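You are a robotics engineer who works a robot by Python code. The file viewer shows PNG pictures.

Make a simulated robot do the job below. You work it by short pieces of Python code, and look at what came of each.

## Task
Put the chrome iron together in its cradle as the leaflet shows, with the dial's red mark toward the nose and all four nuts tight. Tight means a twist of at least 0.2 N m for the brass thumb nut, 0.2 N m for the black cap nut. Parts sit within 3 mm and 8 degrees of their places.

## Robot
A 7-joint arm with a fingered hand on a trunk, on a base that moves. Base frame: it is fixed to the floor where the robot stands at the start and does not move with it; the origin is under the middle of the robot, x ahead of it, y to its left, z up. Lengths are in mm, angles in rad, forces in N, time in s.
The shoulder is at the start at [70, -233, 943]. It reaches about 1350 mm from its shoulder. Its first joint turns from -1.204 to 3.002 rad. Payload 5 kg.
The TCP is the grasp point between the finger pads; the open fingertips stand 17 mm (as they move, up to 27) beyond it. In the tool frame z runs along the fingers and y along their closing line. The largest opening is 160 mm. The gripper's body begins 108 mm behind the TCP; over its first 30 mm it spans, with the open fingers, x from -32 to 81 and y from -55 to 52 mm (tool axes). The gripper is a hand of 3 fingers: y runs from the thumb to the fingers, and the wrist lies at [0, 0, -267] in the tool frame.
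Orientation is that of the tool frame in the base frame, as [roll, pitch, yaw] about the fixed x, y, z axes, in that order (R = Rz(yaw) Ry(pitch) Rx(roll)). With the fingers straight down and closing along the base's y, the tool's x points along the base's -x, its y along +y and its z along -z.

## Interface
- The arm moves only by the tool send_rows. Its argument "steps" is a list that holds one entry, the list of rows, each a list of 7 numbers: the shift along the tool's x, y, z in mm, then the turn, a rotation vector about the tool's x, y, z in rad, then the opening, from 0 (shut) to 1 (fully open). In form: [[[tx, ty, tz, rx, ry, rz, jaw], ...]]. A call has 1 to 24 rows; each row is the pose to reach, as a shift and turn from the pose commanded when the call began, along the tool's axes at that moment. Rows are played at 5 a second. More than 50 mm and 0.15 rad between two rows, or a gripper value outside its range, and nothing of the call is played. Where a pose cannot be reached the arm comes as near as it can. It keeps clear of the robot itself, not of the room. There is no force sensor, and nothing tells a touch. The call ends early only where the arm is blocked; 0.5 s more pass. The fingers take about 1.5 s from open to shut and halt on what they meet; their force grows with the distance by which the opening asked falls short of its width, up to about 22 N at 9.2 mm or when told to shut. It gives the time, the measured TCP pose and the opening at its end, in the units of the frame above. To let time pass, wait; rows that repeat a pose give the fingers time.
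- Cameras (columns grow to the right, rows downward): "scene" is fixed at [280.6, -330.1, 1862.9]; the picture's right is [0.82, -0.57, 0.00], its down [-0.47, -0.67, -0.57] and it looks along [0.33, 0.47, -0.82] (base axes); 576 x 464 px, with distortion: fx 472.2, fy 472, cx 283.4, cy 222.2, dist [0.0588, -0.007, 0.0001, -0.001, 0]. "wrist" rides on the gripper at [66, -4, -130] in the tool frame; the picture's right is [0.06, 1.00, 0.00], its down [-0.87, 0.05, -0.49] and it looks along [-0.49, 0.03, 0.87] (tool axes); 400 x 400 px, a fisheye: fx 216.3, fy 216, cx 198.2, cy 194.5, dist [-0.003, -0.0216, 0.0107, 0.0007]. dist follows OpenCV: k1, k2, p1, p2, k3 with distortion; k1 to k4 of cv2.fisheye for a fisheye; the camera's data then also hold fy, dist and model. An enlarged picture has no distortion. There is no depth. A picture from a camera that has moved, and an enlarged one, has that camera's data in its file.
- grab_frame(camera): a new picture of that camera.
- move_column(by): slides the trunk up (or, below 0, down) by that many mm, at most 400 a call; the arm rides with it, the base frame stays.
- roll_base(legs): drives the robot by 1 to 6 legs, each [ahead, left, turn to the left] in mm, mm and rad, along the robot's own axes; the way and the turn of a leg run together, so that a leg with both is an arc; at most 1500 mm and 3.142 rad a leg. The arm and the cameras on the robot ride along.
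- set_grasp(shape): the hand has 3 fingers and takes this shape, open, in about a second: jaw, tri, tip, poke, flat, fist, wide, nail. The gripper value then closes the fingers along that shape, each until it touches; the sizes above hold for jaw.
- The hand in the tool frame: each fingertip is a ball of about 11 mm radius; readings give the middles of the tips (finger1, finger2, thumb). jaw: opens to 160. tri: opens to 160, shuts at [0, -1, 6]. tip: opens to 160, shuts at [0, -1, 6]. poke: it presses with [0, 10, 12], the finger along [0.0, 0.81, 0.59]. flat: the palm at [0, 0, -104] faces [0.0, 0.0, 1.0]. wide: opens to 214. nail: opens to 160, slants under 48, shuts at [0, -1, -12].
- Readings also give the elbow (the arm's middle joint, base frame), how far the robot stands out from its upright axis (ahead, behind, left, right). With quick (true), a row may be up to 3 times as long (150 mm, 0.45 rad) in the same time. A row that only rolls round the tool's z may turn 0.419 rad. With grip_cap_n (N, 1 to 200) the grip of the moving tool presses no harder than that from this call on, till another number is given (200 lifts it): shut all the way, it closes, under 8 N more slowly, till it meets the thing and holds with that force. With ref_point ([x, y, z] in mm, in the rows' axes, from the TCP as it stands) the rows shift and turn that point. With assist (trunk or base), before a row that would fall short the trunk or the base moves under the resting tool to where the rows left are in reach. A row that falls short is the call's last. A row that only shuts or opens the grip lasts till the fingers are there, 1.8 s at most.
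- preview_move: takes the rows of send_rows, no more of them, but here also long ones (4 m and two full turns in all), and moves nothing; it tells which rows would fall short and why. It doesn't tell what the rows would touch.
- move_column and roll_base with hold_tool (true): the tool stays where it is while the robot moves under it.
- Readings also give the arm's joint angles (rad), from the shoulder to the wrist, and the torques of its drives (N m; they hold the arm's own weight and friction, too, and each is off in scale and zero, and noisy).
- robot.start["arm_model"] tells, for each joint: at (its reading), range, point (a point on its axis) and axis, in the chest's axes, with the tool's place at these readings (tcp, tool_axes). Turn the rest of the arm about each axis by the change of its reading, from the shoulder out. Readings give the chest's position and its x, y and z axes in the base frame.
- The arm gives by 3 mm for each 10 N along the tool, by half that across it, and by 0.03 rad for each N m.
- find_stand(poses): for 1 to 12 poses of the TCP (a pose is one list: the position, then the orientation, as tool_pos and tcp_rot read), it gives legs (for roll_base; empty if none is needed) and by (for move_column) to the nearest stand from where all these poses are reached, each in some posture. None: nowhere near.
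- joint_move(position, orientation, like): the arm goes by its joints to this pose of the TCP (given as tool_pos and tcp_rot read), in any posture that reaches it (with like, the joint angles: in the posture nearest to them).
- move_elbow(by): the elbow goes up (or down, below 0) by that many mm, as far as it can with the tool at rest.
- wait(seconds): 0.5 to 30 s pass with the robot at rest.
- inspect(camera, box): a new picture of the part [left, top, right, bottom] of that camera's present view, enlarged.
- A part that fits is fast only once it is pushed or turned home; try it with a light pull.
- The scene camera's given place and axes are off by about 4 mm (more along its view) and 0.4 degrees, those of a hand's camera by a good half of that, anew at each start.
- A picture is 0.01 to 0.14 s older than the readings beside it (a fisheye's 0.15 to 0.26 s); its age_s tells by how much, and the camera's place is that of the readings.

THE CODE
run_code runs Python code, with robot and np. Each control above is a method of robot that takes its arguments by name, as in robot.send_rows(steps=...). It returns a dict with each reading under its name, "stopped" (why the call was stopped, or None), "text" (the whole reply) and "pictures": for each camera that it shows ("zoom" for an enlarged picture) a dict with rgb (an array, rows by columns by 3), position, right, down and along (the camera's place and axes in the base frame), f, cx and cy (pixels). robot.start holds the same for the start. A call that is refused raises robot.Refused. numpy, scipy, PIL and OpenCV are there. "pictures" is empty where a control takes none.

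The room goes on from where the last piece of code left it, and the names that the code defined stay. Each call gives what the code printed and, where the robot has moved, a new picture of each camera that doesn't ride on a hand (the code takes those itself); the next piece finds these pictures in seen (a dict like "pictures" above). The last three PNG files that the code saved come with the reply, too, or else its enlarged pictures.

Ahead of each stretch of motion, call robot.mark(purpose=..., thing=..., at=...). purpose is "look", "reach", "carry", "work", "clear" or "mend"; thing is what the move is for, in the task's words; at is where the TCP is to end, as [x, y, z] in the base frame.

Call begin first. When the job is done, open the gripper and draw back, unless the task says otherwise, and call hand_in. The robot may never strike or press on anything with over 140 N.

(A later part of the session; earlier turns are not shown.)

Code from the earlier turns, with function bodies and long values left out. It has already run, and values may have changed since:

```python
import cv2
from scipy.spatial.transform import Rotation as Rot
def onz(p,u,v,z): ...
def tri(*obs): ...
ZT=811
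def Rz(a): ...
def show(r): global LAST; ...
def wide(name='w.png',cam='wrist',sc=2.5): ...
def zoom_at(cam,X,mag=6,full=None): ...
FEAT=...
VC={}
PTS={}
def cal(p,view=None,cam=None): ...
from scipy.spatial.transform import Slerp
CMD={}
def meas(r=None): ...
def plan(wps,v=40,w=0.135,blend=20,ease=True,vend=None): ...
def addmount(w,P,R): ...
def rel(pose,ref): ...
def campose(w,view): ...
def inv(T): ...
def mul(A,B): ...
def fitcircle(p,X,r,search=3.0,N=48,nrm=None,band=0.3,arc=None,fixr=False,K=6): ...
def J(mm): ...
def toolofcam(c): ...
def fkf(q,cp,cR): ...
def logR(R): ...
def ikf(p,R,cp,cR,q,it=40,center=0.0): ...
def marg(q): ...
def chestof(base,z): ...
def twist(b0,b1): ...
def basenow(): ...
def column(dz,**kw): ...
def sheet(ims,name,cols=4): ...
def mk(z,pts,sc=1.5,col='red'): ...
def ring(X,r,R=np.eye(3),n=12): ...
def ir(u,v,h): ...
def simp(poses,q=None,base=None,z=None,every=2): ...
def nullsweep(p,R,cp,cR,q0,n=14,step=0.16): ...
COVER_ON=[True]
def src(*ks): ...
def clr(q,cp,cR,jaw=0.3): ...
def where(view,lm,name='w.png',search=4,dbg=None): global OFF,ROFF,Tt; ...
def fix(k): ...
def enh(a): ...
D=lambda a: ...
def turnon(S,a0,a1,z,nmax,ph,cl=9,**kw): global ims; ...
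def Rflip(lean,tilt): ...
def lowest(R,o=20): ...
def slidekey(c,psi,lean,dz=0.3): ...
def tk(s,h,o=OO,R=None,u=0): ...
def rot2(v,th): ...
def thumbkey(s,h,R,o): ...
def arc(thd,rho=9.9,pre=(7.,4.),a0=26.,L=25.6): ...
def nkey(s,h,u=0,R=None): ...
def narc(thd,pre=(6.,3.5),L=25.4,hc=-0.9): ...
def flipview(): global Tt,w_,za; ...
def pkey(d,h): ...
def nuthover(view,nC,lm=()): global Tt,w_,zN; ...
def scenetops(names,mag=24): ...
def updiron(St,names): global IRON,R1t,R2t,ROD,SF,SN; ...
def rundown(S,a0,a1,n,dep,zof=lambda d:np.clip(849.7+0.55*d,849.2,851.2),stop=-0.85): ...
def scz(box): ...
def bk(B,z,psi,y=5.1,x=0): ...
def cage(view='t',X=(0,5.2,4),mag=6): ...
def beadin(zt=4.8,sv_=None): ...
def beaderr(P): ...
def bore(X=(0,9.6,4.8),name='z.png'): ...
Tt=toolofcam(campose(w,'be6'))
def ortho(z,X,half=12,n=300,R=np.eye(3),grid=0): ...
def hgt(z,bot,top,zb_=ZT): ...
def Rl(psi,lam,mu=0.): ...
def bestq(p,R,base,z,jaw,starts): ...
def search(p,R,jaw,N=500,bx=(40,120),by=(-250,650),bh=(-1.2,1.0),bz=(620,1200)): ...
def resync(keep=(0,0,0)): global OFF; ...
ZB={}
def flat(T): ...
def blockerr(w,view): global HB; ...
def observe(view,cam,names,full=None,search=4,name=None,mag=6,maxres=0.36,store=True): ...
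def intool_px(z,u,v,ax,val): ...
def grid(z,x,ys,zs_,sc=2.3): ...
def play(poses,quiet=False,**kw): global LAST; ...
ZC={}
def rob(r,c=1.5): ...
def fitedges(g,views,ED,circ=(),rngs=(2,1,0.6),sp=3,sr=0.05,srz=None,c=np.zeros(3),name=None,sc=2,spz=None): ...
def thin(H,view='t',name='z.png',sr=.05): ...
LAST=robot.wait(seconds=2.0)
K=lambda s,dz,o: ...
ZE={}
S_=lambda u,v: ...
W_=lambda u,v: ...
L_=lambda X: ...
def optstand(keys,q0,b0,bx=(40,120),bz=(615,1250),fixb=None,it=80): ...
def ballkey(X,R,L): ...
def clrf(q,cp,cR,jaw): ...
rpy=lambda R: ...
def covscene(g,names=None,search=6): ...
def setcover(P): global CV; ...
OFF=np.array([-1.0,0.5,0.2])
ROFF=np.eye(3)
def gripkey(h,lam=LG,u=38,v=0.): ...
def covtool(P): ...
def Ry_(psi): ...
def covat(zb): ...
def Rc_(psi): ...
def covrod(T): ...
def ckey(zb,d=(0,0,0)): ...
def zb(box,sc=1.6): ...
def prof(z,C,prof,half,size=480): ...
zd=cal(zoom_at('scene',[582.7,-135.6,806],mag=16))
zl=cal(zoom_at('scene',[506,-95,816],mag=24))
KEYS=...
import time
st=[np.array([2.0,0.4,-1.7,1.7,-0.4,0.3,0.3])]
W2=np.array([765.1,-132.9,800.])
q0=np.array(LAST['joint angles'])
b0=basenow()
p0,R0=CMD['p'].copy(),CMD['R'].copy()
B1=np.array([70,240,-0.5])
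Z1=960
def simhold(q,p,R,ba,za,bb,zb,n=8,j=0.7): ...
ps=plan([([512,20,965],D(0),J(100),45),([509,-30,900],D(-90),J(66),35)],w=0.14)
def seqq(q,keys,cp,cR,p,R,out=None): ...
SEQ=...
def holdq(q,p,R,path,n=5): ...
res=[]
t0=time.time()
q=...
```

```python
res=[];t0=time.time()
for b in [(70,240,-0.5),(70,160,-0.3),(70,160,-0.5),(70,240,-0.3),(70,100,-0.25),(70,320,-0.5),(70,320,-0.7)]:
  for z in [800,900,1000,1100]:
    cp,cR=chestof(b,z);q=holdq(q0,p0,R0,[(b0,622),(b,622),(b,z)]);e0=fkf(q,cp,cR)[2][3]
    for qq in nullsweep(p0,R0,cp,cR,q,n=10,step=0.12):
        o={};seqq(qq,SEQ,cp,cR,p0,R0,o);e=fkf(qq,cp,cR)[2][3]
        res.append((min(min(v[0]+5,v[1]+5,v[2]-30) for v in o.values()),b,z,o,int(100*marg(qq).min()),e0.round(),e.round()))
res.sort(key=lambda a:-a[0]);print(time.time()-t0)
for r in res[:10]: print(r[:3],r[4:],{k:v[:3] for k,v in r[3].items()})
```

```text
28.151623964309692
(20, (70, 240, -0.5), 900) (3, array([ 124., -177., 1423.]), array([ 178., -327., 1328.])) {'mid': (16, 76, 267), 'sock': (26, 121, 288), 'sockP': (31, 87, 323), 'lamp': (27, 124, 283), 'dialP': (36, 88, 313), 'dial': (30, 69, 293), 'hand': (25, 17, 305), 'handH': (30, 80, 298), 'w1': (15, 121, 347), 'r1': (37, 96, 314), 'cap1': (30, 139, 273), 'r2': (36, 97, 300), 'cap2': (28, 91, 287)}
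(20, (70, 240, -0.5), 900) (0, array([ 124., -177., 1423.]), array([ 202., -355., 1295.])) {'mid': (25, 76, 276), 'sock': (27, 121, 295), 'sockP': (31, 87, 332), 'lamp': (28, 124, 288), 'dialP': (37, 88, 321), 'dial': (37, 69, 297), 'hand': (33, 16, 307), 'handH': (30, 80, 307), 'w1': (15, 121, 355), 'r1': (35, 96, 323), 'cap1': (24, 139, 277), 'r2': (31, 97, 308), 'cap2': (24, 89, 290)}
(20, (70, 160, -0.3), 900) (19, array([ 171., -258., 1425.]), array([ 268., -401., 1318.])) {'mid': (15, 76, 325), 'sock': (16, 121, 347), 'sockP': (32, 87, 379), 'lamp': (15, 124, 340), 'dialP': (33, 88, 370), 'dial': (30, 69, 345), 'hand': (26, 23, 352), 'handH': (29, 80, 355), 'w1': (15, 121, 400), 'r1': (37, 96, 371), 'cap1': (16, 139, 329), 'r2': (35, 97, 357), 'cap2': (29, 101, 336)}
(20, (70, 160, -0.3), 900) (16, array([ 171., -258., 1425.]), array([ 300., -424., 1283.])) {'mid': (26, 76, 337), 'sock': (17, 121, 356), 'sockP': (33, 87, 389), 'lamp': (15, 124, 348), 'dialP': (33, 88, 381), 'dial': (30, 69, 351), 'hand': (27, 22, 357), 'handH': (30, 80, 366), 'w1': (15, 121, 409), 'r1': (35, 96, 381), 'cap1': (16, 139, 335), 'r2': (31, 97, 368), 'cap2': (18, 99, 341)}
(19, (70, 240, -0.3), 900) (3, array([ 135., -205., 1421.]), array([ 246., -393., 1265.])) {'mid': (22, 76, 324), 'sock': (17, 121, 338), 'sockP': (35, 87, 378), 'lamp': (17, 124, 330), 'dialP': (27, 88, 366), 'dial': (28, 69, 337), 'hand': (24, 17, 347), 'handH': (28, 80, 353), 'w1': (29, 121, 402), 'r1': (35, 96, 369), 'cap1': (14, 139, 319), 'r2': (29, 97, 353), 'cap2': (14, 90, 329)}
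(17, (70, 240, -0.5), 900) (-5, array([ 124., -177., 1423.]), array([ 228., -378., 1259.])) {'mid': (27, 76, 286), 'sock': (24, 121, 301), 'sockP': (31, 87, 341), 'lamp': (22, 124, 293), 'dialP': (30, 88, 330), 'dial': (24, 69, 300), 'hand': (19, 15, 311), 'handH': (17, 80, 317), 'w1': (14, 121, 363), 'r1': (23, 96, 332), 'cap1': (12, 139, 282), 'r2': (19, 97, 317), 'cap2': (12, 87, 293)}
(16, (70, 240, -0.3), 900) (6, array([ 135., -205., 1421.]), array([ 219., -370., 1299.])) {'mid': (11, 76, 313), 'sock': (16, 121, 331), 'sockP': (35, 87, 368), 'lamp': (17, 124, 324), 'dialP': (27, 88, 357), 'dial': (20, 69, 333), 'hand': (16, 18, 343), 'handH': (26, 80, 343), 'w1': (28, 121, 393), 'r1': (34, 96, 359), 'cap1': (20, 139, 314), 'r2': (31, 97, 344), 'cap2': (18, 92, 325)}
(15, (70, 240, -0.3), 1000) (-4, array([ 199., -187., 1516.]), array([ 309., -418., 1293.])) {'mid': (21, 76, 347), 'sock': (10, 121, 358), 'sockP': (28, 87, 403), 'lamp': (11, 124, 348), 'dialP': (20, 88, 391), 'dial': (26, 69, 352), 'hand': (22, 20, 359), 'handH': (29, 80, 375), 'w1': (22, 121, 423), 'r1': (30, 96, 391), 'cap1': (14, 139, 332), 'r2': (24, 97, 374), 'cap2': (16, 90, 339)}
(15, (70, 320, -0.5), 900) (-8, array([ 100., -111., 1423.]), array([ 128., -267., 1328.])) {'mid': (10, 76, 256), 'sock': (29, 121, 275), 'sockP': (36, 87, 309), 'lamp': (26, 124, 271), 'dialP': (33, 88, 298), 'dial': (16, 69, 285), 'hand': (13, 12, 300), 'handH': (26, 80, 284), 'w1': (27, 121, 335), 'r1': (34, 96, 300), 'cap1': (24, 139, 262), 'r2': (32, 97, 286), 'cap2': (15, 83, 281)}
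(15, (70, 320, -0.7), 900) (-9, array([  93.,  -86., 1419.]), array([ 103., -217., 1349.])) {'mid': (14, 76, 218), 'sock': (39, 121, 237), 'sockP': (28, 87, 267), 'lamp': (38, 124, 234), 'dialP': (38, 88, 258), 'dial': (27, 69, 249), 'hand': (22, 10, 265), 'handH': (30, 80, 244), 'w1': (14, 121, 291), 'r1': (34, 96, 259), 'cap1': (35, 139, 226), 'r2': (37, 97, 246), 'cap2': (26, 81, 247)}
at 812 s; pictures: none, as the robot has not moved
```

```python
B1=np.array([70,190,-0.38]);Z1=900
print(twist(b0,B1))
q=simhold(q0,p0,R0,b0,622,B1,622);q=simhold(q,p0,R0,B1,622,B1,Z1)
cp,cR=chestof(B1,Z1)
for qq in nullsweep(p0,R0,cp,cR,q,n=10,step=0.12):
    o={};seqq(qq,SEQ,cp,cR,p0,R0,o);print(fkf(qq,cp,cR)[2][3].round(),qq,{k:v[0] for k,v in o.items()},o['hand'][1])
```

```text
[134.4456111103911, -237.12304546516103, 0.511]
0.25 [ 2.72  0.35 -2.1   1.61  0.45  1.5  -2.54] 0.0 {'shelf': 95, 'wall': 254, 'rods': 83, 'table': 176, 'back': 217, 'cover': 123} 24 [  41. -104. 1108.]
0.5 [ 2.8   0.38 -2.13  1.68  0.41  1.42 -2.49] 0.0 {'shelf': 95, 'wall': 254, 'rods': 83, 'table': 176, 'back': 237, 'cover': 123} 16 [  57. -164. 1119.]
0.75 [ 2.86  0.39 -2.16  1.74  0.35  1.34 -2.43] 0.0 {'shelf': 95, 'wall': 254, 'rods': 83, 'table': 176, 'back': 259, 'cover': 123} 10 [  80. -222. 1128.]
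1.0 [ 2.91  0.39 -2.17  1.77  0.3   1.27 -2.37] 0.0 {'shelf': 95, 'wall': 254, 'rods': 83, 'table': 176, 'back': 285, 'cover': 123} 5 [ 111. -276. 1135.]
0.25 [ 2.93  0.38 -2.25  1.89  0.3   1.15 -2.46] 0.0 {'shelf': 95, 'wall': 254, 'rods': 83, 'table': 176, 'back': 282, 'cover': 123} 3 [ 104. -268. 1209.]
0.5 [ 2.94  0.35 -2.32  2.01  0.28  1.03 -2.54] 0.0 {'shelf': 95, 'wall': 254, 'rods': 83, 'table': 176, 'back': 283, 'cover': 123} 2 [ 108. -257. 1282.]
0.75 [ 2.92  0.32 -2.37  2.1   0.27  0.91 -2.63] 0.0 {'shelf': 95, 'wall': 254, 'rods': 83, 'table': 176, 'back': 288, 'cover': 123} 4 [ 124. -244. 1355.]
1.0 [ 2.89  0.27 -2.42  2.18  0.26  0.78 -2.72] 0.0 {'shelf': 95, 'wall': 254, 'rods': 83, 'table': 176, 'back': 296, 'cover': 123} 7 [ 152. -231. 1424.]
[ 223. -366. 1333.] [ 2.59  0.47 -1.99  2.18 -0.29  0.78 -2.85] {'mid': 12, 'sock': 20, 'sockP': 31, 'lamp': 19, 'dialP': 34, 'dial': 27, 'hand': 21, 'handH': 27, 'w1': 14, 'r1': 34, 'cap1': 21, 'r2': 32, 'cap2': 24} 21
[ 251. -393. 1299.] [ 2.49  0.51 -1.85  2.18 -0.45  0.77 -2.89] {'mid': 22, 'sock': 20, 'sockP': 32, 'lamp': 20, 'dialP': 34, 'dial': 35, 'hand': 34, 'handH': 35, 'w1': 14, 'r1': 38, 'cap1': 22, 'r2': 35, 'cap2': 25} 20
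[ 281. -414. 1263.] [ 2.38  0.52 -1.71  2.18 -0.6   0.76 -2.93] {'mid': 29, 'sock': 20, 'sockP': 32, 'lamp': 20, 'dialP': 34, 'dial': 25, 'hand': 20, 'handH': 21, 'w1': 14, 'r1': 27, 'cap1': 14, 'r2': 23, 'cap2': 13} 19
[ 312. -428. 1225.] [ 2.27  0.53 -1.57  2.17 -0.75  0.74 -2.96] {'mid': 14, 'sock': 15, 'sockP': 24, 'lamp': 12, 'dialP': 22, 'dial': 13, 'hand': 7, 'handH': 9, 'w1': 14, 'r1': 15, 'cap1': 3, 'r2': 11, 'cap2': 1} 19
[ 345. -436. 1185.] [ 2.15  0.52 -1.42  2.17 -0.9   0.72 -2.99] {'mid': 0, 'sock': 4, 'sockP': 12, 'lamp': 1, 'dialP': 10, 'dial': 1, 'hand': -5, 'handH': -2, 'w1': 12, 'r1': 4, 'cap1': -7, 'r2': 0, 'cap2': -9} 18
[ 378. -436. 1144.] [ 2.04  0.49 -1.28  2.16 -1.05  0.69 -3.02] {'mid': -12, 'sock': -6, 'sockP': 1, 'lamp': -9, 'dialP': -1, 'dial': -10, 'hand': -16, 'handH': -13, 'w1': 6, 'r1': -6, 'cap1': -16, 'r2': -10, 'cap2': -19} 19
[ 198. -333. 1365.] [ 2.69  0.43 -2.13  2.19 -0.13  0.78 -2.81] {'mid': 3, 'sock': 19, 'sockP': 29, 'lamp': 19, 'dialP': 29, 'dial': 14, 'hand': 9, 'handH': 19, 'w1': 13, 'r1': 26, 'cap1': 21, 'r2': 24, 'cap2': 11} 23
[ 176. -293. 1393.] [ 2.78  0.37 -2.26  2.19  0.03  0.79 -2.77] {'mid': -5, 'sock': 17, 'sockP': 20, 'lamp': 14, 'dialP': 20, 'dial': 2, 'hand': -1, 'handH': 11, 'w1': 12, 'r1': 18, 'cap1': 9, 'r2': 15, 'cap2': -1} 25
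[ 157. -247. 1417.] [ 2.86  0.3  -2.38  2.19  0.2   0.78 -2.73] {'mid': -12, 'sock': 9, 'sockP': 12, 'lamp': 2, 'dialP': 11, 'dial': -9, 'hand': -13, 'handH': 3, 'w1': 10, 'r1': 10, 'cap1': -3, 'r2': 7, 'cap2': -14} 26
[ 143. -195. 1436.] [ 2.93  0.21 -2.5   2.18  0.38  0.77 -2.69] {'mid': -19, 'sock': 2, 'sockP': 4, 'lamp': -8, 'dialP': 3, 'dial': -20, 'hand': -23, 'handH': -4, 'w1': 7, 'r1': 2, 'cap1': -16, 'r2': -1, 'cap2': -26} 26
[ 134. -139. 1450.] [ 2.99  0.12 -2.61  2.18  0.55  0.76 -2.65] {'mid': -24, 'sock': -8, 'sockP': -3, 'lamp': -20, 'dialP': -4, 'dial': -99, 'hand': -99, 'handH': -8, 'w1': 4, 'r1': -2, 'cap1': -24, 'r2': -6, 'cap2': -99} 24
at 812 s; pictures: none, as the robot has not moved
```

```python
robot.mark(purpose='reach',thing='black socket',at=[509,-37,828])
r=show(robot.roll_base(legs=[twist(b0,B1)],hold_tool=True));print(meas()[0]-CMD['p'])
if not r['stopped']:
    r=column(Z1-r['chest position'][2],hold_tool=True);print(meas()[0]-CMD['p'])
    if not r['stopped'] and r['elbow'][2]>1330: r=show(robot.move_elbow(by=1299-r['elbow'][2]));print(meas()[0]-CMD['p'])
print(r['text'])
```

```text
t 818.5 pos [529.9, 157.1, 953.2] rot [3.138, -0.575, 1.627] open 121.1 stopped None
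  q [ 2.9   0.41 -2.14  1.78  0.24  1.27 -2.4 ] elbow [117.4, -285.2, 1131.3] base [76.7, 188.6, -0.376] chest z 623.2 shelf: 206.0 143.0 138.0
[ 1.61 -2.4   0.27]
t 823.1 pos [530.0, 158.2, 952.3] rot [3.136, -0.573, 1.627] open 121.1 stopped None
  q [ 2.87  0.3  -2.38  2.19  0.2   0.79 -2.72] elbow [160.7, -251.0, 1413.9] base [76.7, 188.7, -0.376] chest z 896.9 shelf: 212.0 141.0 136.0
[ 1.71 -1.3  -0.63]
t 824.7 pos [530.1, 157.8, 952.5] rot [3.138, -0.577, 1.626] open 121.1 stopped None
  q [ 2.53  0.51 -1.89  2.19 -0.4   0.77 -2.87] elbow [247.9, -387.7, 1306.9] base [76.7, 188.7, -0.376] chest z 898.3 shelf: 217.0 142.0 137.0
[ 1.81 -1.7  -0.43]
clock: 824.7
tool_pos: [530.1, 157.8, 952.5]
tcp_rot: [3.138, -0.577, 1.626]
opening: 121.1
shape: jaw
fingertips: [[15.6, 69.7, 7.0], [-15.8, 71.1, 5.7], [-0.2, -72.5, 5.1]]
joint angles: [2.527, 0.506, -1.888, 2.19, -0.4, 0.771, -2.871]
joint torques: [33.17, -3.65, 14.2, -14.3, 1.78, -0.21, -0.15]
elbow: [247.9, -387.7, 1306.9]
trunk travel left (down, up): [-290.0, 650.0]
robot x, y, heading: [76.7, 188.7, -0.376]
stands out: [560.0, 280.0, 280.0, 566.0]
chest position: [75.1, 186.6, 898.3]
chest axes: [[0.9299, -0.3679, -0.0039], [0.3679, 0.9299, 0.0032], [0.0024, -0.0044, 1.0]]
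at 825 s; pictures: scene
```

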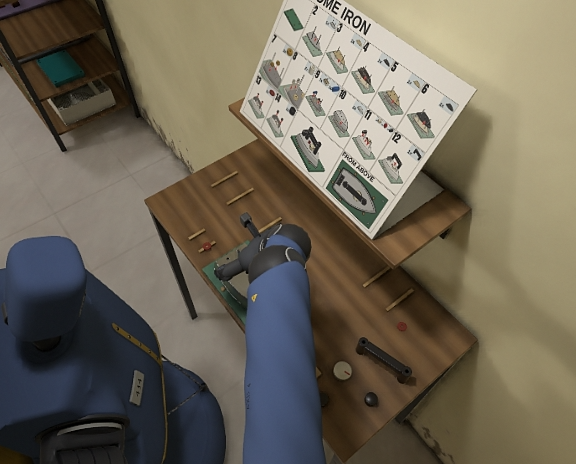

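```python
w=where('s1',['R1','R2','wash2','cv1','cv2','cv4'],search=6)
SK=(np.array([508.85,-37.8,809.6]),Rz(np.radians(2.6)))
def sockkey(P,h,psi0=-90):
    R=P[1]@D(psi0);return fix((P[0]+P[1]@[0,0,h+5.5]-R@[0,0.8,0],R))
kh=sockkey(SK,14.5+42)
ps=plan([([520,60,962],D(20),J(90),45),([511,-25,925],D(-65),J(64),35),(kh[0],kh[1],J(62),22)],w=0.145)
qq=simp(ps,every=3);print(len(ps))
```

```text
loc s1 ['R1', 'R2', 'wash2', 'cv1', 'cv2', 'cv4'] res [0.3 0.8 2.7 0.5 1.3 0.8] world corr [-0.5   0.04 -0.5 ] [ 0.08  0.04 -0.21] sd [0.28 0.24 0.18]
true-cmd [ 1.21 -1.49 -1.  ] [ 0.51  0.04 -0.07]
0 [528. 154. 953.] [ 2.55  0.5  -1.89  2.19 -0.43  0.77 -2.81] {'shelf': 98, 'wall': 255, 'rods': 80, 'table': 177, 'back': 329, 'cover': 123, 'm': 19} [ 240. -387. 1312.]
3 [525. 124. 956.] [ 2.64  0.47 -1.89  2.2  -0.58  0.78 -2.49] {'shelf': 104, 'wall': 264, 'rods': 76, 'table': 181, 'back': 320, 'cover': 127, 'm': 30} [ 210. -360. 1344.]
6 [523.  93. 959.] [ 2.72  0.41 -1.91  2.18 -0.73  0.85 -2.2 ] {'shelf': 91, 'wall': 280, 'rods': 95, 'table': 189, 'back': 316, 'cover': 133, 'm': 24} [ 195. -318. 1375.]
9 [520.  63. 962.] [ 2.77  0.32 -1.96  2.13 -0.88  0.96 -1.96] {'shelf': 73, 'wall': 272, 'rods': 88, 'table': 200, 'back': 315, 'cover': 142, 'm': 19} [ 195. -269. 1399.]
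12 [518.  38. 952.] [ 2.75  0.35 -1.95  2.15 -0.95  0.94 -1.59] {'shelf': 75, 'wall': 270, 'rods': 67, 'table': 190, 'back': 317, 'cover': 132, 'm': 22} [ 199. -288. 1389.]
15 [515.  13. 942.] [ 2.72  0.39 -1.95  2.17 -1.    0.91 -1.21] {'shelf': 89, 'wall': 280, 'rods': 59, 'table': 180, 'back': 317, 'cover': 122, 'm': 24} [ 201. -313. 1376.]
18 [512. -11. 931.] [ 2.69  0.44 -1.95  2.19 -1.05  0.89 -0.83] {'shelf': 112, 'wall': 291, 'rods': 76, 'table': 169, 'back': 317, 'cover': 115, 'm': 27} [ 201. -337. 1362.]
21 [510. -30. 901.] [ 2.64  0.47 -1.95  2.24 -1.07  0.82 -0.41] {'shelf': 119, 'wall': 284, 'rods': 101, 'table': 139, 'back': 320, 'cover': 99, 'm': 27} [ 212. -359. 1344.]
23 [508. -36. 873.] [ 2.6   0.48 -1.95  2.27 -1.07  0.77 -0.18] {'shelf': 119, 'wall': 284, 'rods': 115, 'table': 111, 'back': 324, 'cover': 87, 'm': 24} [ 227. -369. 1332.]
worst {'shelf': 71, 'wall': 255, 'rods': 59, 'table': 111, 'back': 315, 'cover': 87, 'm': 19}
24
at 825 s; pictures: w.png, dbg.png
```

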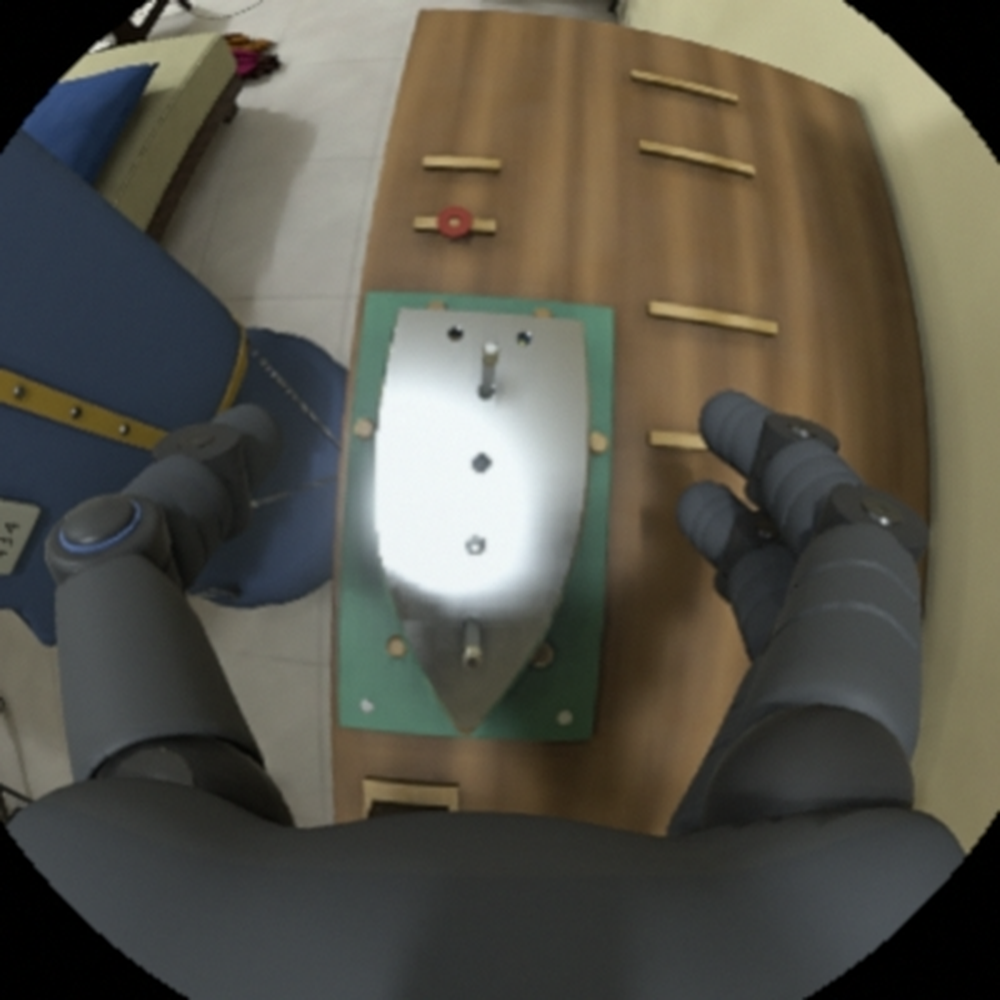

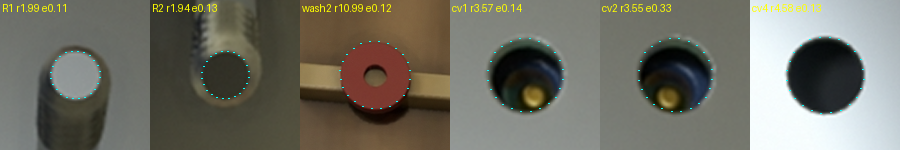

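```python
play(ps+[ps[-1]]*2)
w=wide();addmount(w,*meas());VC['s2']=VC['s1'].copy()*0
wc=cal(w,'s2')
z1=cal(zoom_at('wrist',SK[0]+[0,0,20],mag=4,full=wc),'s2');z2=cal(zoom_at('wrist',[512,-93,818],mag=6,full=wc),'s2')
cor=[SK[0]+SK[1]@[a,b,c] for a in(-23,23) for b in (-10,10) for c in (0,23.6)]+[np.array([517.8,-37.4,832.6]),np.array([499.9,-38.2,832.5])]
sheet([mk(dict(z1,rgb=enh(z1['rgb'])),cor,2.2),mk(z2,ring(np.array([511.9,-93.2,820]),5.4),2.2)],'a.png',2)
```

```text
t 830.7 pos [510.9, -38.4, 871.1] rot [3.137, -0.006, -1.52] open 62.9 stopped None
  q [ 2.55  0.49 -1.89  2.27 -1.13  0.76 -0.2 ] elbow [240.4, -381.1, 1318.3] base [76.7, 188.7, -0.376] chest z 898.5 shelf: 236.0 164.0 164.0
  err [ 2.46 -2.13 -1.5 ] [0.15 0.29 0.24] {'shelf': 118, 'wall': 287, 'rods': 116, 'table': 110, 'back': 328, 'cover': 87}
at 831 s; pictures: scene, w.png, a.png
```

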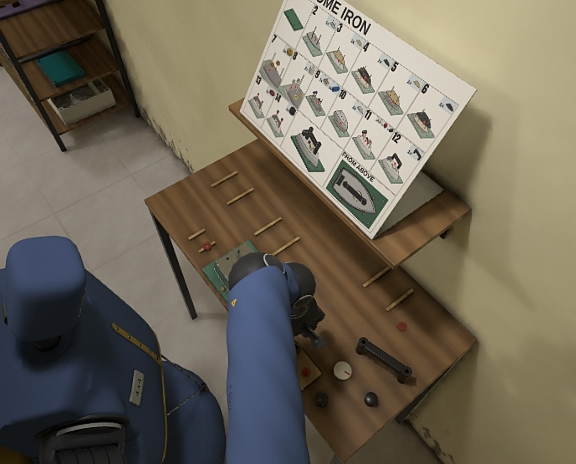

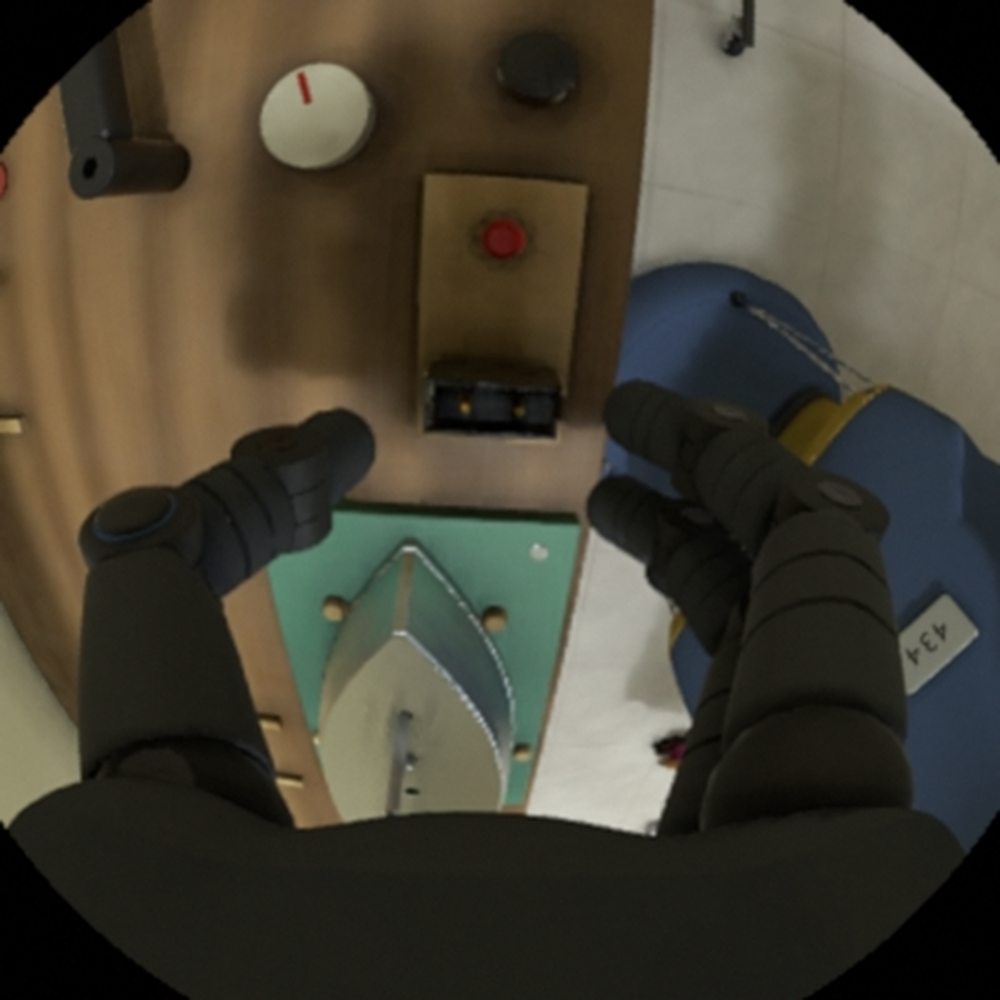

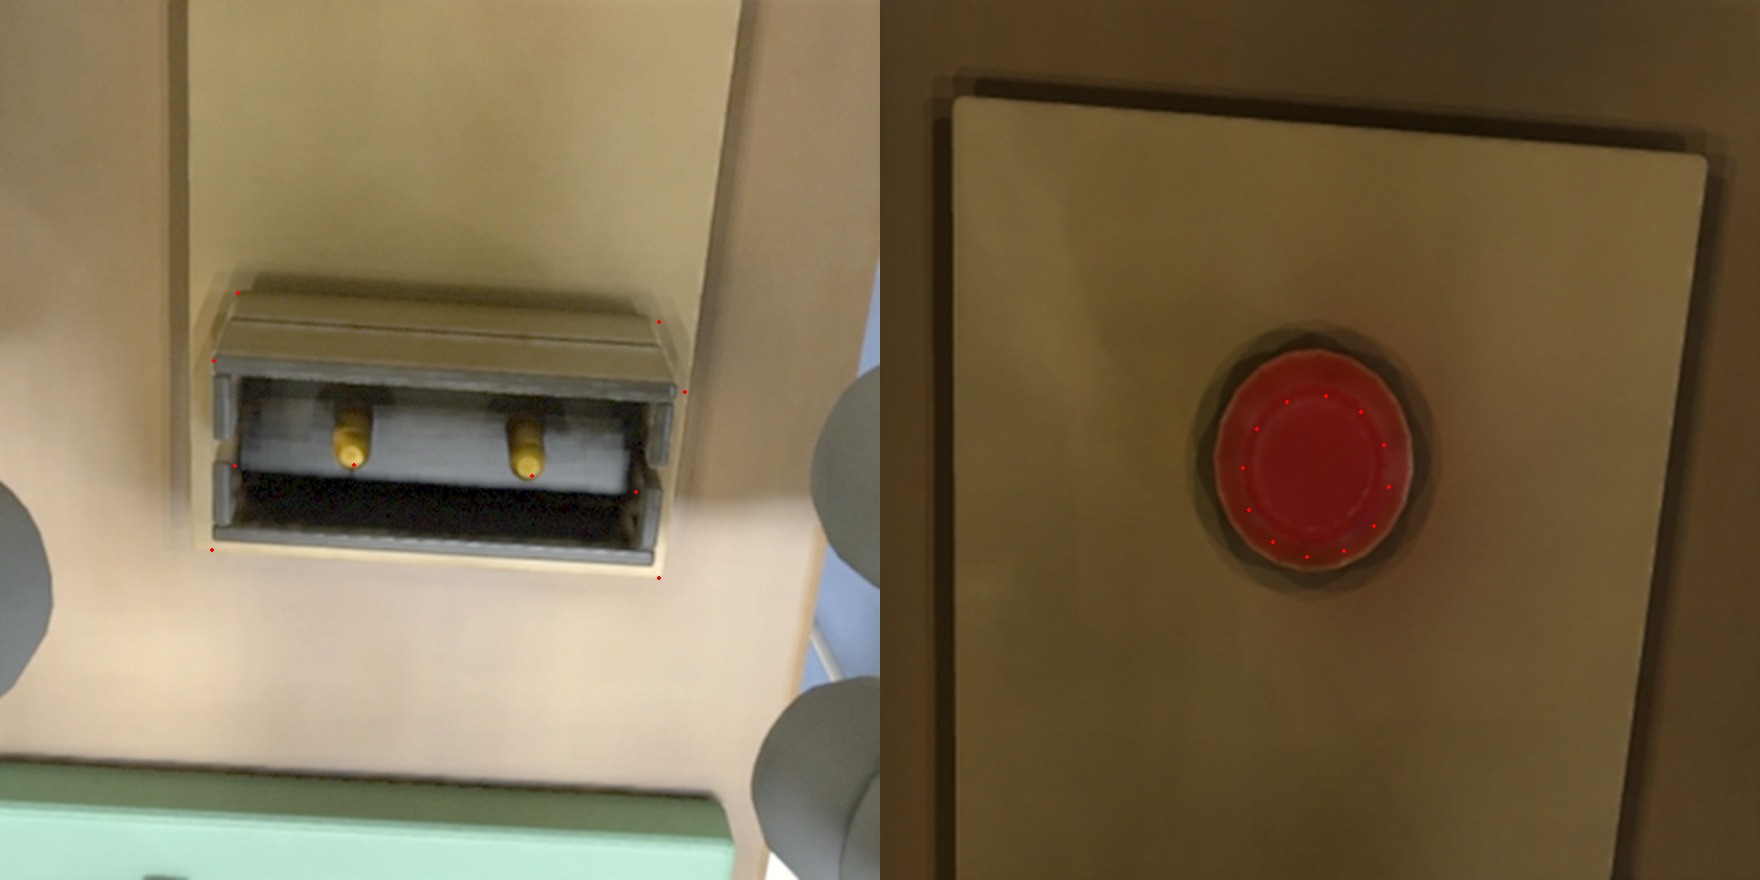

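```python
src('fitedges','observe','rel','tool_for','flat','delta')
ob=[]
for z in [zd,ZC['dial'],ZB['dial']]:
    f=fitcircle(z,np.array([582.3,-135.7,ZT+12]),19.9,search=2);ob.append((z,*f['uv']));print(f['r'])
DT,e=tri(*ob);print(DT,e)
f1=fitcircle(zl,np.array([511.9,-93.2,820.2]),7.4,search=1);f2=fitcircle(ZE['lamp'],np.array([511.9,-93.2,816.]),7.4,search=1)
print(onz(zl,*f1['uv'],814),onz(ZE['lamp'],*f2['uv'],814))
```

```text
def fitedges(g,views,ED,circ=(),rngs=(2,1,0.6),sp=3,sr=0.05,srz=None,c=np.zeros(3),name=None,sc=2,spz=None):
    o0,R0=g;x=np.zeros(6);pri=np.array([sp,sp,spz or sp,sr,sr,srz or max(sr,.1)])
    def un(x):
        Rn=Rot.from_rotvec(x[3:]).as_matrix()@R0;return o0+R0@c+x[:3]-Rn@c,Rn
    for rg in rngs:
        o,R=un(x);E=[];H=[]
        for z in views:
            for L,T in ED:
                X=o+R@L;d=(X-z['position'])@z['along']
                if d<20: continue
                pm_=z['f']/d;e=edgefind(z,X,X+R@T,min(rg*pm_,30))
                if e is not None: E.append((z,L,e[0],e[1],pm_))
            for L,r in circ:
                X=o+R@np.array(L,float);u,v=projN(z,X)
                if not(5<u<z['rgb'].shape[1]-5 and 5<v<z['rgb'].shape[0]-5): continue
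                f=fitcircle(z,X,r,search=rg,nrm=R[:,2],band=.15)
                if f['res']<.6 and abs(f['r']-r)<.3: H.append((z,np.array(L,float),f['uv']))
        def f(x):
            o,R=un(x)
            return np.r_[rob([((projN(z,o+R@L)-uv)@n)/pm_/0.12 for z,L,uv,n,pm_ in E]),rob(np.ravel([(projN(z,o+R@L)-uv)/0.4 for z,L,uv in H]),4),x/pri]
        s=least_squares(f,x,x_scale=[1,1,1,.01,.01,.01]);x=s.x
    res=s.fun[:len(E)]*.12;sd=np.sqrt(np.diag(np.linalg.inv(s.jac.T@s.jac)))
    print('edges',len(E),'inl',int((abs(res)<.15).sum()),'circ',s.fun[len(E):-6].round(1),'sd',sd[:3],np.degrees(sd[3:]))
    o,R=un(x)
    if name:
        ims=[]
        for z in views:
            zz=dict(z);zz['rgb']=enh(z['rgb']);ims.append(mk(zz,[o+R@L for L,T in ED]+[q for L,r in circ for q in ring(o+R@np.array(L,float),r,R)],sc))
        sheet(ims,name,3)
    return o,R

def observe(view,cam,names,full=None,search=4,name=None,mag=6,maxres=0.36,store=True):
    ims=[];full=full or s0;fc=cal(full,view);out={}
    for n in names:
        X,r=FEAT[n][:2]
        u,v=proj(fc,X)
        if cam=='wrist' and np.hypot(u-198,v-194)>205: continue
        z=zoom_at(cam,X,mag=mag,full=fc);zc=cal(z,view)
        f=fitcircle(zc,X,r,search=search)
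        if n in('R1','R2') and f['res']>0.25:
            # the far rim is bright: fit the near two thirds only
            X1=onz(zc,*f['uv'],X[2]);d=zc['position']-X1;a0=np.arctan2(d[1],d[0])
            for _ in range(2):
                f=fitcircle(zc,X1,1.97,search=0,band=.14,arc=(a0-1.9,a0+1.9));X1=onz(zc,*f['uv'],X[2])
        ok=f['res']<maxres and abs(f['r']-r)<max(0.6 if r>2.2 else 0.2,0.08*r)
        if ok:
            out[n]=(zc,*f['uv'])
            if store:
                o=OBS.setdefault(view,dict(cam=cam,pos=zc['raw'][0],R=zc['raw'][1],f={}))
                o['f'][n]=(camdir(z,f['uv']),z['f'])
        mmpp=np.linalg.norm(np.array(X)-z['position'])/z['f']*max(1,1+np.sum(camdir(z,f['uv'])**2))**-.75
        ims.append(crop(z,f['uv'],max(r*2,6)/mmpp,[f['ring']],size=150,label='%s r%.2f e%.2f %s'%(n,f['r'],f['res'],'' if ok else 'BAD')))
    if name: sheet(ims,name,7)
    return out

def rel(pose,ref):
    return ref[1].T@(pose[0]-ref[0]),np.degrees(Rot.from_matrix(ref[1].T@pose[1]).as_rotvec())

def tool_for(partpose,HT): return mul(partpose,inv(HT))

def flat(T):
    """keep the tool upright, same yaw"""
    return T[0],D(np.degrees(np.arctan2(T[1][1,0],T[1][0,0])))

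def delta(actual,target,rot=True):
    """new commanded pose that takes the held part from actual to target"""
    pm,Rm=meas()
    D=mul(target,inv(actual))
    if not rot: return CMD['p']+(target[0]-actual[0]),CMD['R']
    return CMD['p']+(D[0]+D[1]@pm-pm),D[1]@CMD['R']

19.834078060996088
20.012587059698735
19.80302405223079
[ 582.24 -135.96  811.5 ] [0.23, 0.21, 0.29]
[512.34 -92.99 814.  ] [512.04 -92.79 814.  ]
at 831 s; pictures: none, as the robot has not moved
```

```python
PTS['dialT']=np.array([582.24,-135.9,811.5]);FEAT['dialT']=(PTS['dialT'].copy(),19.9)
def sockED(a=22.6,b=9.8,h=23.3):
    E=[]
    for x in np.linspace(-20,20,11):
        for s in(-1,1): E.append((np.array([x,s*b,h]),np.array([1.,0,0])))
    for y in [-7.5,-6,-4.5,4.5,6,7.5]:
        for s in(-1,1): E.append((np.array([s*a,y,h]),np.array([0,1.,0])))
    return E
SED=sockED();SCI=[([9,0,23.],1.05),([-9,0,23.],1.05)]
z1=cal(zoom_at('wrist',SK[0]+[0,0,20],mag=6,full=wc),'s2')
for zz in [ZE['sock'],z1]:
    g=fitedges(SK,[zz],SED,SCI,sr=.002,srz=.05,spz=.3,c=np.array([0,0,23.]));print(rel(g,SK))
ims=[]
for zz in [ZE['sock'],z1,ZC['sock']]:
    g=fitedges(SK,[zz],SED,SCI,sr=.002,srz=.05,spz=.3,c=np.array([0,0,23.]))
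    ims.append(enh(ortho(zz,g[0]+[0,0,23.3],half=27,n=640,R=g[1],grid=0)))
    k=640/54;cv2.rectangle(ims[-1],(int(320-22.6*k),int(320-9.8*k)),(int(320+22.6*k),int(320+9.8*k)),(255,0,0),1)
    for s in(-1,1): cv2.circle(ims[-1],(int(320+s*9*k),320),int(1.05*k),(255,0,0),1)
sheet(ims,'a.png',3)
```

```text
edges 33 inl 14 circ [ 2.3  2.4 -1.   0.5] sd [0.03 0.05 0.18] [0.11 0.11 0.16]
(array([ 0.4 ,  0.49, -0.77]), array([-0.03, -0.02,  1.04]))
edges 34 inl 34 circ [-1.8  1.2  2.3  1.6] sd [0.03 0.07 0.19] [0.11 0.11 0.12]
(array([ 0.37, -0.95,  0.48]), array([0.06, 0.  , 0.31]))
edges 33 inl 14 circ [ 2.3  2.4 -1.   0.5] sd [0.03 0.05 0.18] [0.11 0.11 0.16]
edges 34 inl 34 circ [-1.8  1.2  2.3  1.6] sd [0.03 0.07 0.19] [0.11 0.11 0.12]
edges 33 inl 30 circ [-0.   2.6 -2.   2.5] sd [0.07 0.1  0.21] [0.11 0.11 0.14]
at 831 s; pictures: a.png
```

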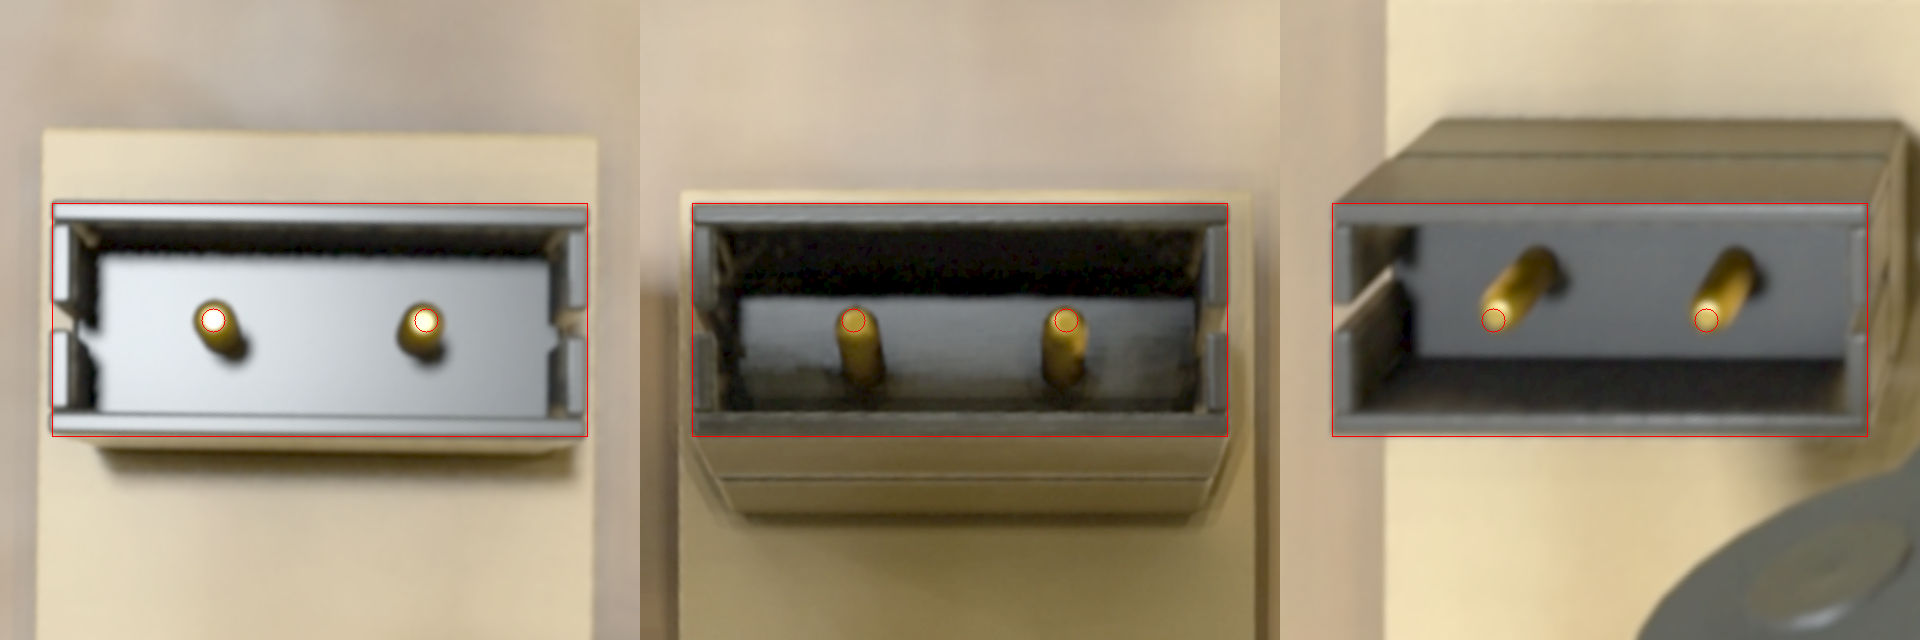

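```python
SCI=[([9,0,22.6],1.05),([-9,0,22.6],1.05)]
def reloc2(w,view):
    global Tt,OFF,ROFF
    Tt=toolofcam(campose(w,view));OFF=Tt[0]-CMD['p'];ROFF=Tt[1]@CMD['R'].T;print('true-cmd',OFF,np.degrees(logR(ROFF)))
reloc2(w,'s2')
SK2=fitedges(SK,[z1],SED,SCI,sr=.002,srz=.05,spz=.3,c=np.array([0,0,23.]))
SK2=(SK2[0],Rz(np.arctan2(SK2[1][1,0],SK2[1][0,0])))
kg=sockkey(SK2,14.2);print(kg[0],rpy(kg[1]))
ps=plan([(kg[0]+[0,0,22],kg[1],J(60),14),(kg[0],kg[1],J(56),12)])
play(ps+[ps[-1]]*2)
w=wide();addmount(w,*meas());VC['s3']=np.zeros(6);reloc2(w,'s3')
z1=cal(zoom_at('wrist',SK[0]+[0,0,20],mag=4,full=cal(w,'s3')),'s3')
g=fitedges(SK2,[z1],SED,SCI,sr=.002,srz=.05,spz=1,c=np.array([0,0,23.]),name='a.png');print(rel(g,Tt))
```

```text
true-cmd [ 2.45 -1.03 -2.42] [0.1  0.38 0.18]
edges 34 inl 34 circ [-1.6 -0.4  2.  -0.1] sd [0.03 0.07 0.19] [0.11 0.11 0.12]
[507.6  -37.62 832.23] [-3.135003573825254, -0.002040991658009972, -1.5229885923830269]
t 832.2 pos [510.8, -39.6, 832.2] rot [-3.136, -0.001, -1.52] open 55.9 stopped None
  q [ 2.5   0.5  -1.91  2.31 -1.1   0.68 -0.15] elbow [258.1, -385.9, 1301.5] base [76.7, 188.7, -0.376] chest z 898.1 shelf: 229.0 169.0 169.0
  err [ 3.2  -1.98 -0.03] [0.06 0.06 0.17] {'shelf': 123, 'wall': 288, 'rods': 109, 'table': 72, 'back': 333, 'cover': 68}
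true-cmd [ 2.48 -2.36  0.32] [-0.08  0.03  0.17]
edges 29 inl 28 circ [-1.6 -1.   1.3 -0.8] sd [0.03 0.1  0.18] [0.11 0.11 0.14]
(array([-0.99, -0.55, 21.25]), array([ 127.09, -127.32,    0.6 ]))
at 832 s; pictures: scene, w.png, a.png
```

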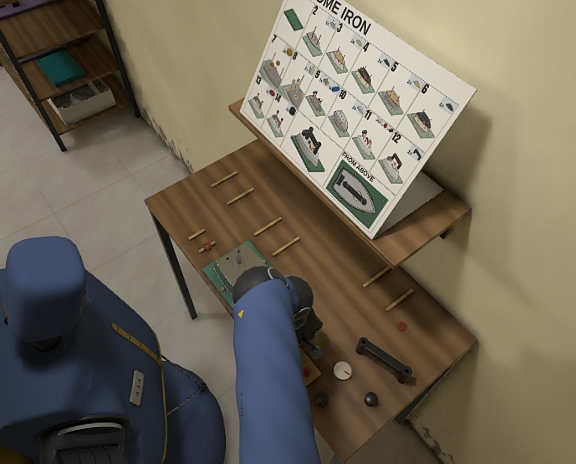

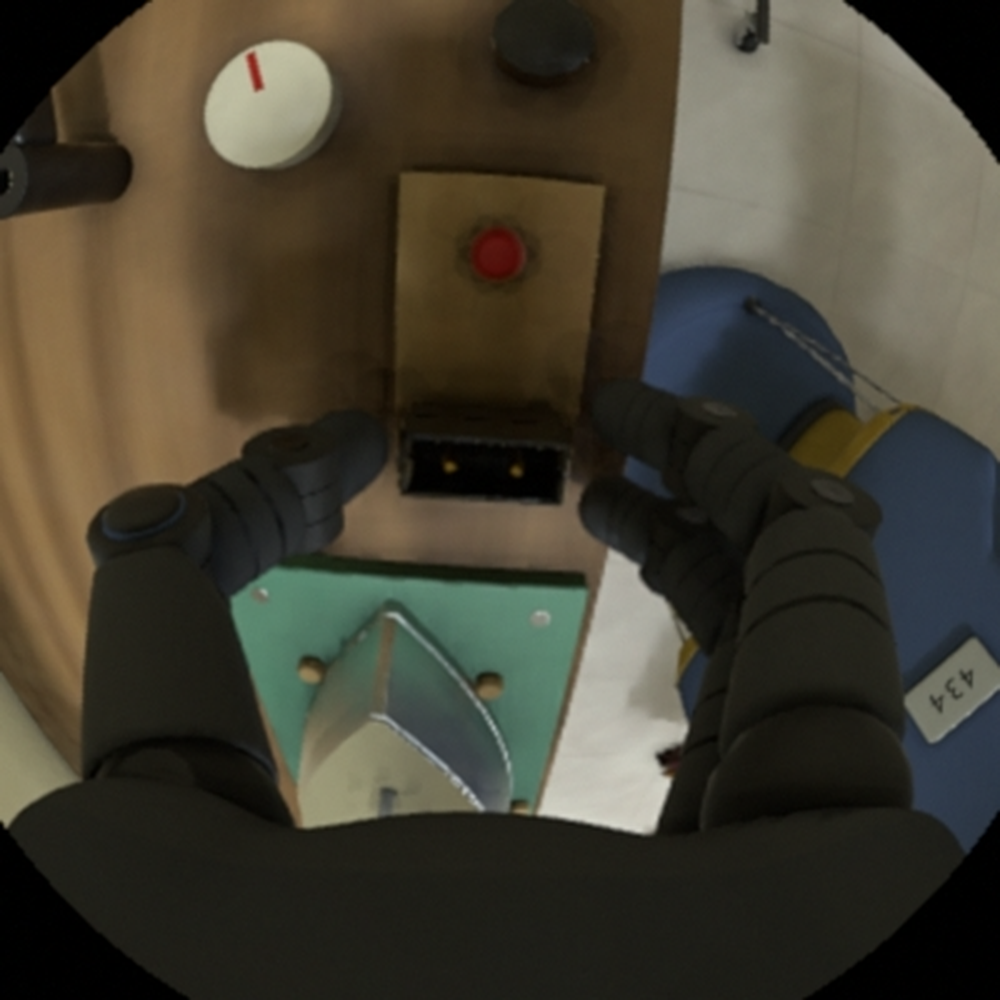

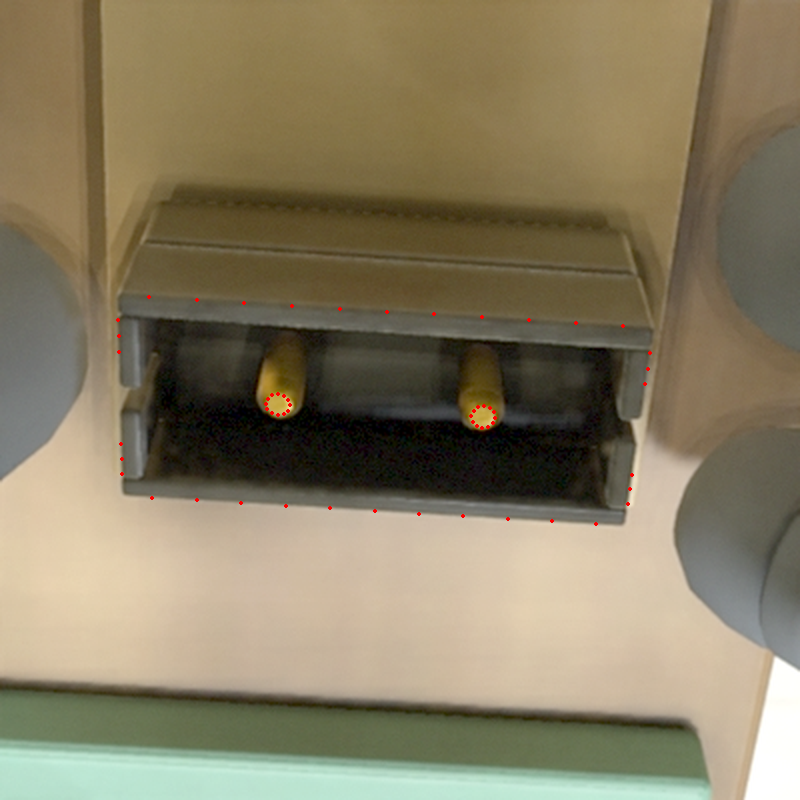

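```python
p=CMD['p']+Tt[1]@[-1.0,-1.2,1.7];R=CMD['R']
play([(p,R,J(54)),(p,R,J(48)),(p,R,J(30)),(p,R,J(30)),(p,R,J(30)),(p,R,J(30))],grip_cap_n=10);print(LAST['fingertips'])
robot.mark(purpose='carry',thing='black socket',at=[float(x) for x in ir(-27,0,58)])
play([(p+[0,0,dz],R,J(30)) for dz in [2,6,12,20,28,30,30]]);print(LAST['fingertips'])
w=wide();addmount(w,*meas());VC['s4']=np.zeros(6);reloc2(w,'s4')
g0=mul(Tt,(np.array([0,0.8,19.7]),D(-90).T))
z1=cal(zoom_at('wrist',g0[0]+[0,0,15],mag=4,full=cal(w,'s4')),'s4')
g=fitedges(g0,[z1],SED,SCI,sr=.01,srz=.05,spz=1,c=np.array([0,0,23.]),name='a.png');print(rel(g,g0));HS=mul(inv(Tt),g)
```

```text
t 834.3 pos [512.0, -40.0, 830.6] rot [-3.136, -0.001, -1.52] open 39.4 stopped None
  q [ 2.5   0.49 -1.91  2.31 -1.1   0.67 -0.15] elbow [258.9, -388.1, 1299.6] base [76.7, 188.7, -0.376] chest z 898.0 shelf: 227.0 168.0 168.0
  err [ 3.24 -3.43  0.06] [0.06 0.06 0.17] {'shelf': 122, 'wall': 286, 'rods': 108, 'table': 70, 'back': 333, 'cover': 67}
[[14.4, 29.9, 6.4], [-14.4, 31.3, 6.0], [0.9, -29.9, 3.6]]
t 835.8 pos [510.9, -38.0, 858.9] rot [-3.134, 0.002, -1.52] open 39.2 stopped None
  q [ 2.54  0.5  -1.9   2.29 -1.11  0.73 -0.18] elbow [243.2, -384.9, 1311.2] base [76.7, 188.7, -0.376] chest z 898.5 shelf: 235.0 166.0 166.0
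  err [ 2.14 -1.43 -1.64] [ 0.23 -0.05  0.17] {'shelf': 119, 'wall': 286, 'rods': 116, 'table': 99, 'back': 330, 'cover': 80}
[[15.3, 29.4, 5.7], [-14.4, 31.3, 6.0], [0.9, -29.9, 3.6]]
true-cmd [ 2.19 -1.46 -2.35] [0.21 0.01 0.16]
edges 30 inl 27 circ [-0.1 -1.   2.1 -0.8] sd [0.05 0.14 0.27] [0.34 0.45 0.25]
(array([ 0.29,  0.89, -0.36]), array([-0.15,  0.64, -0.76]))
at 836 s; pictures: scene, w.png, a.png
```

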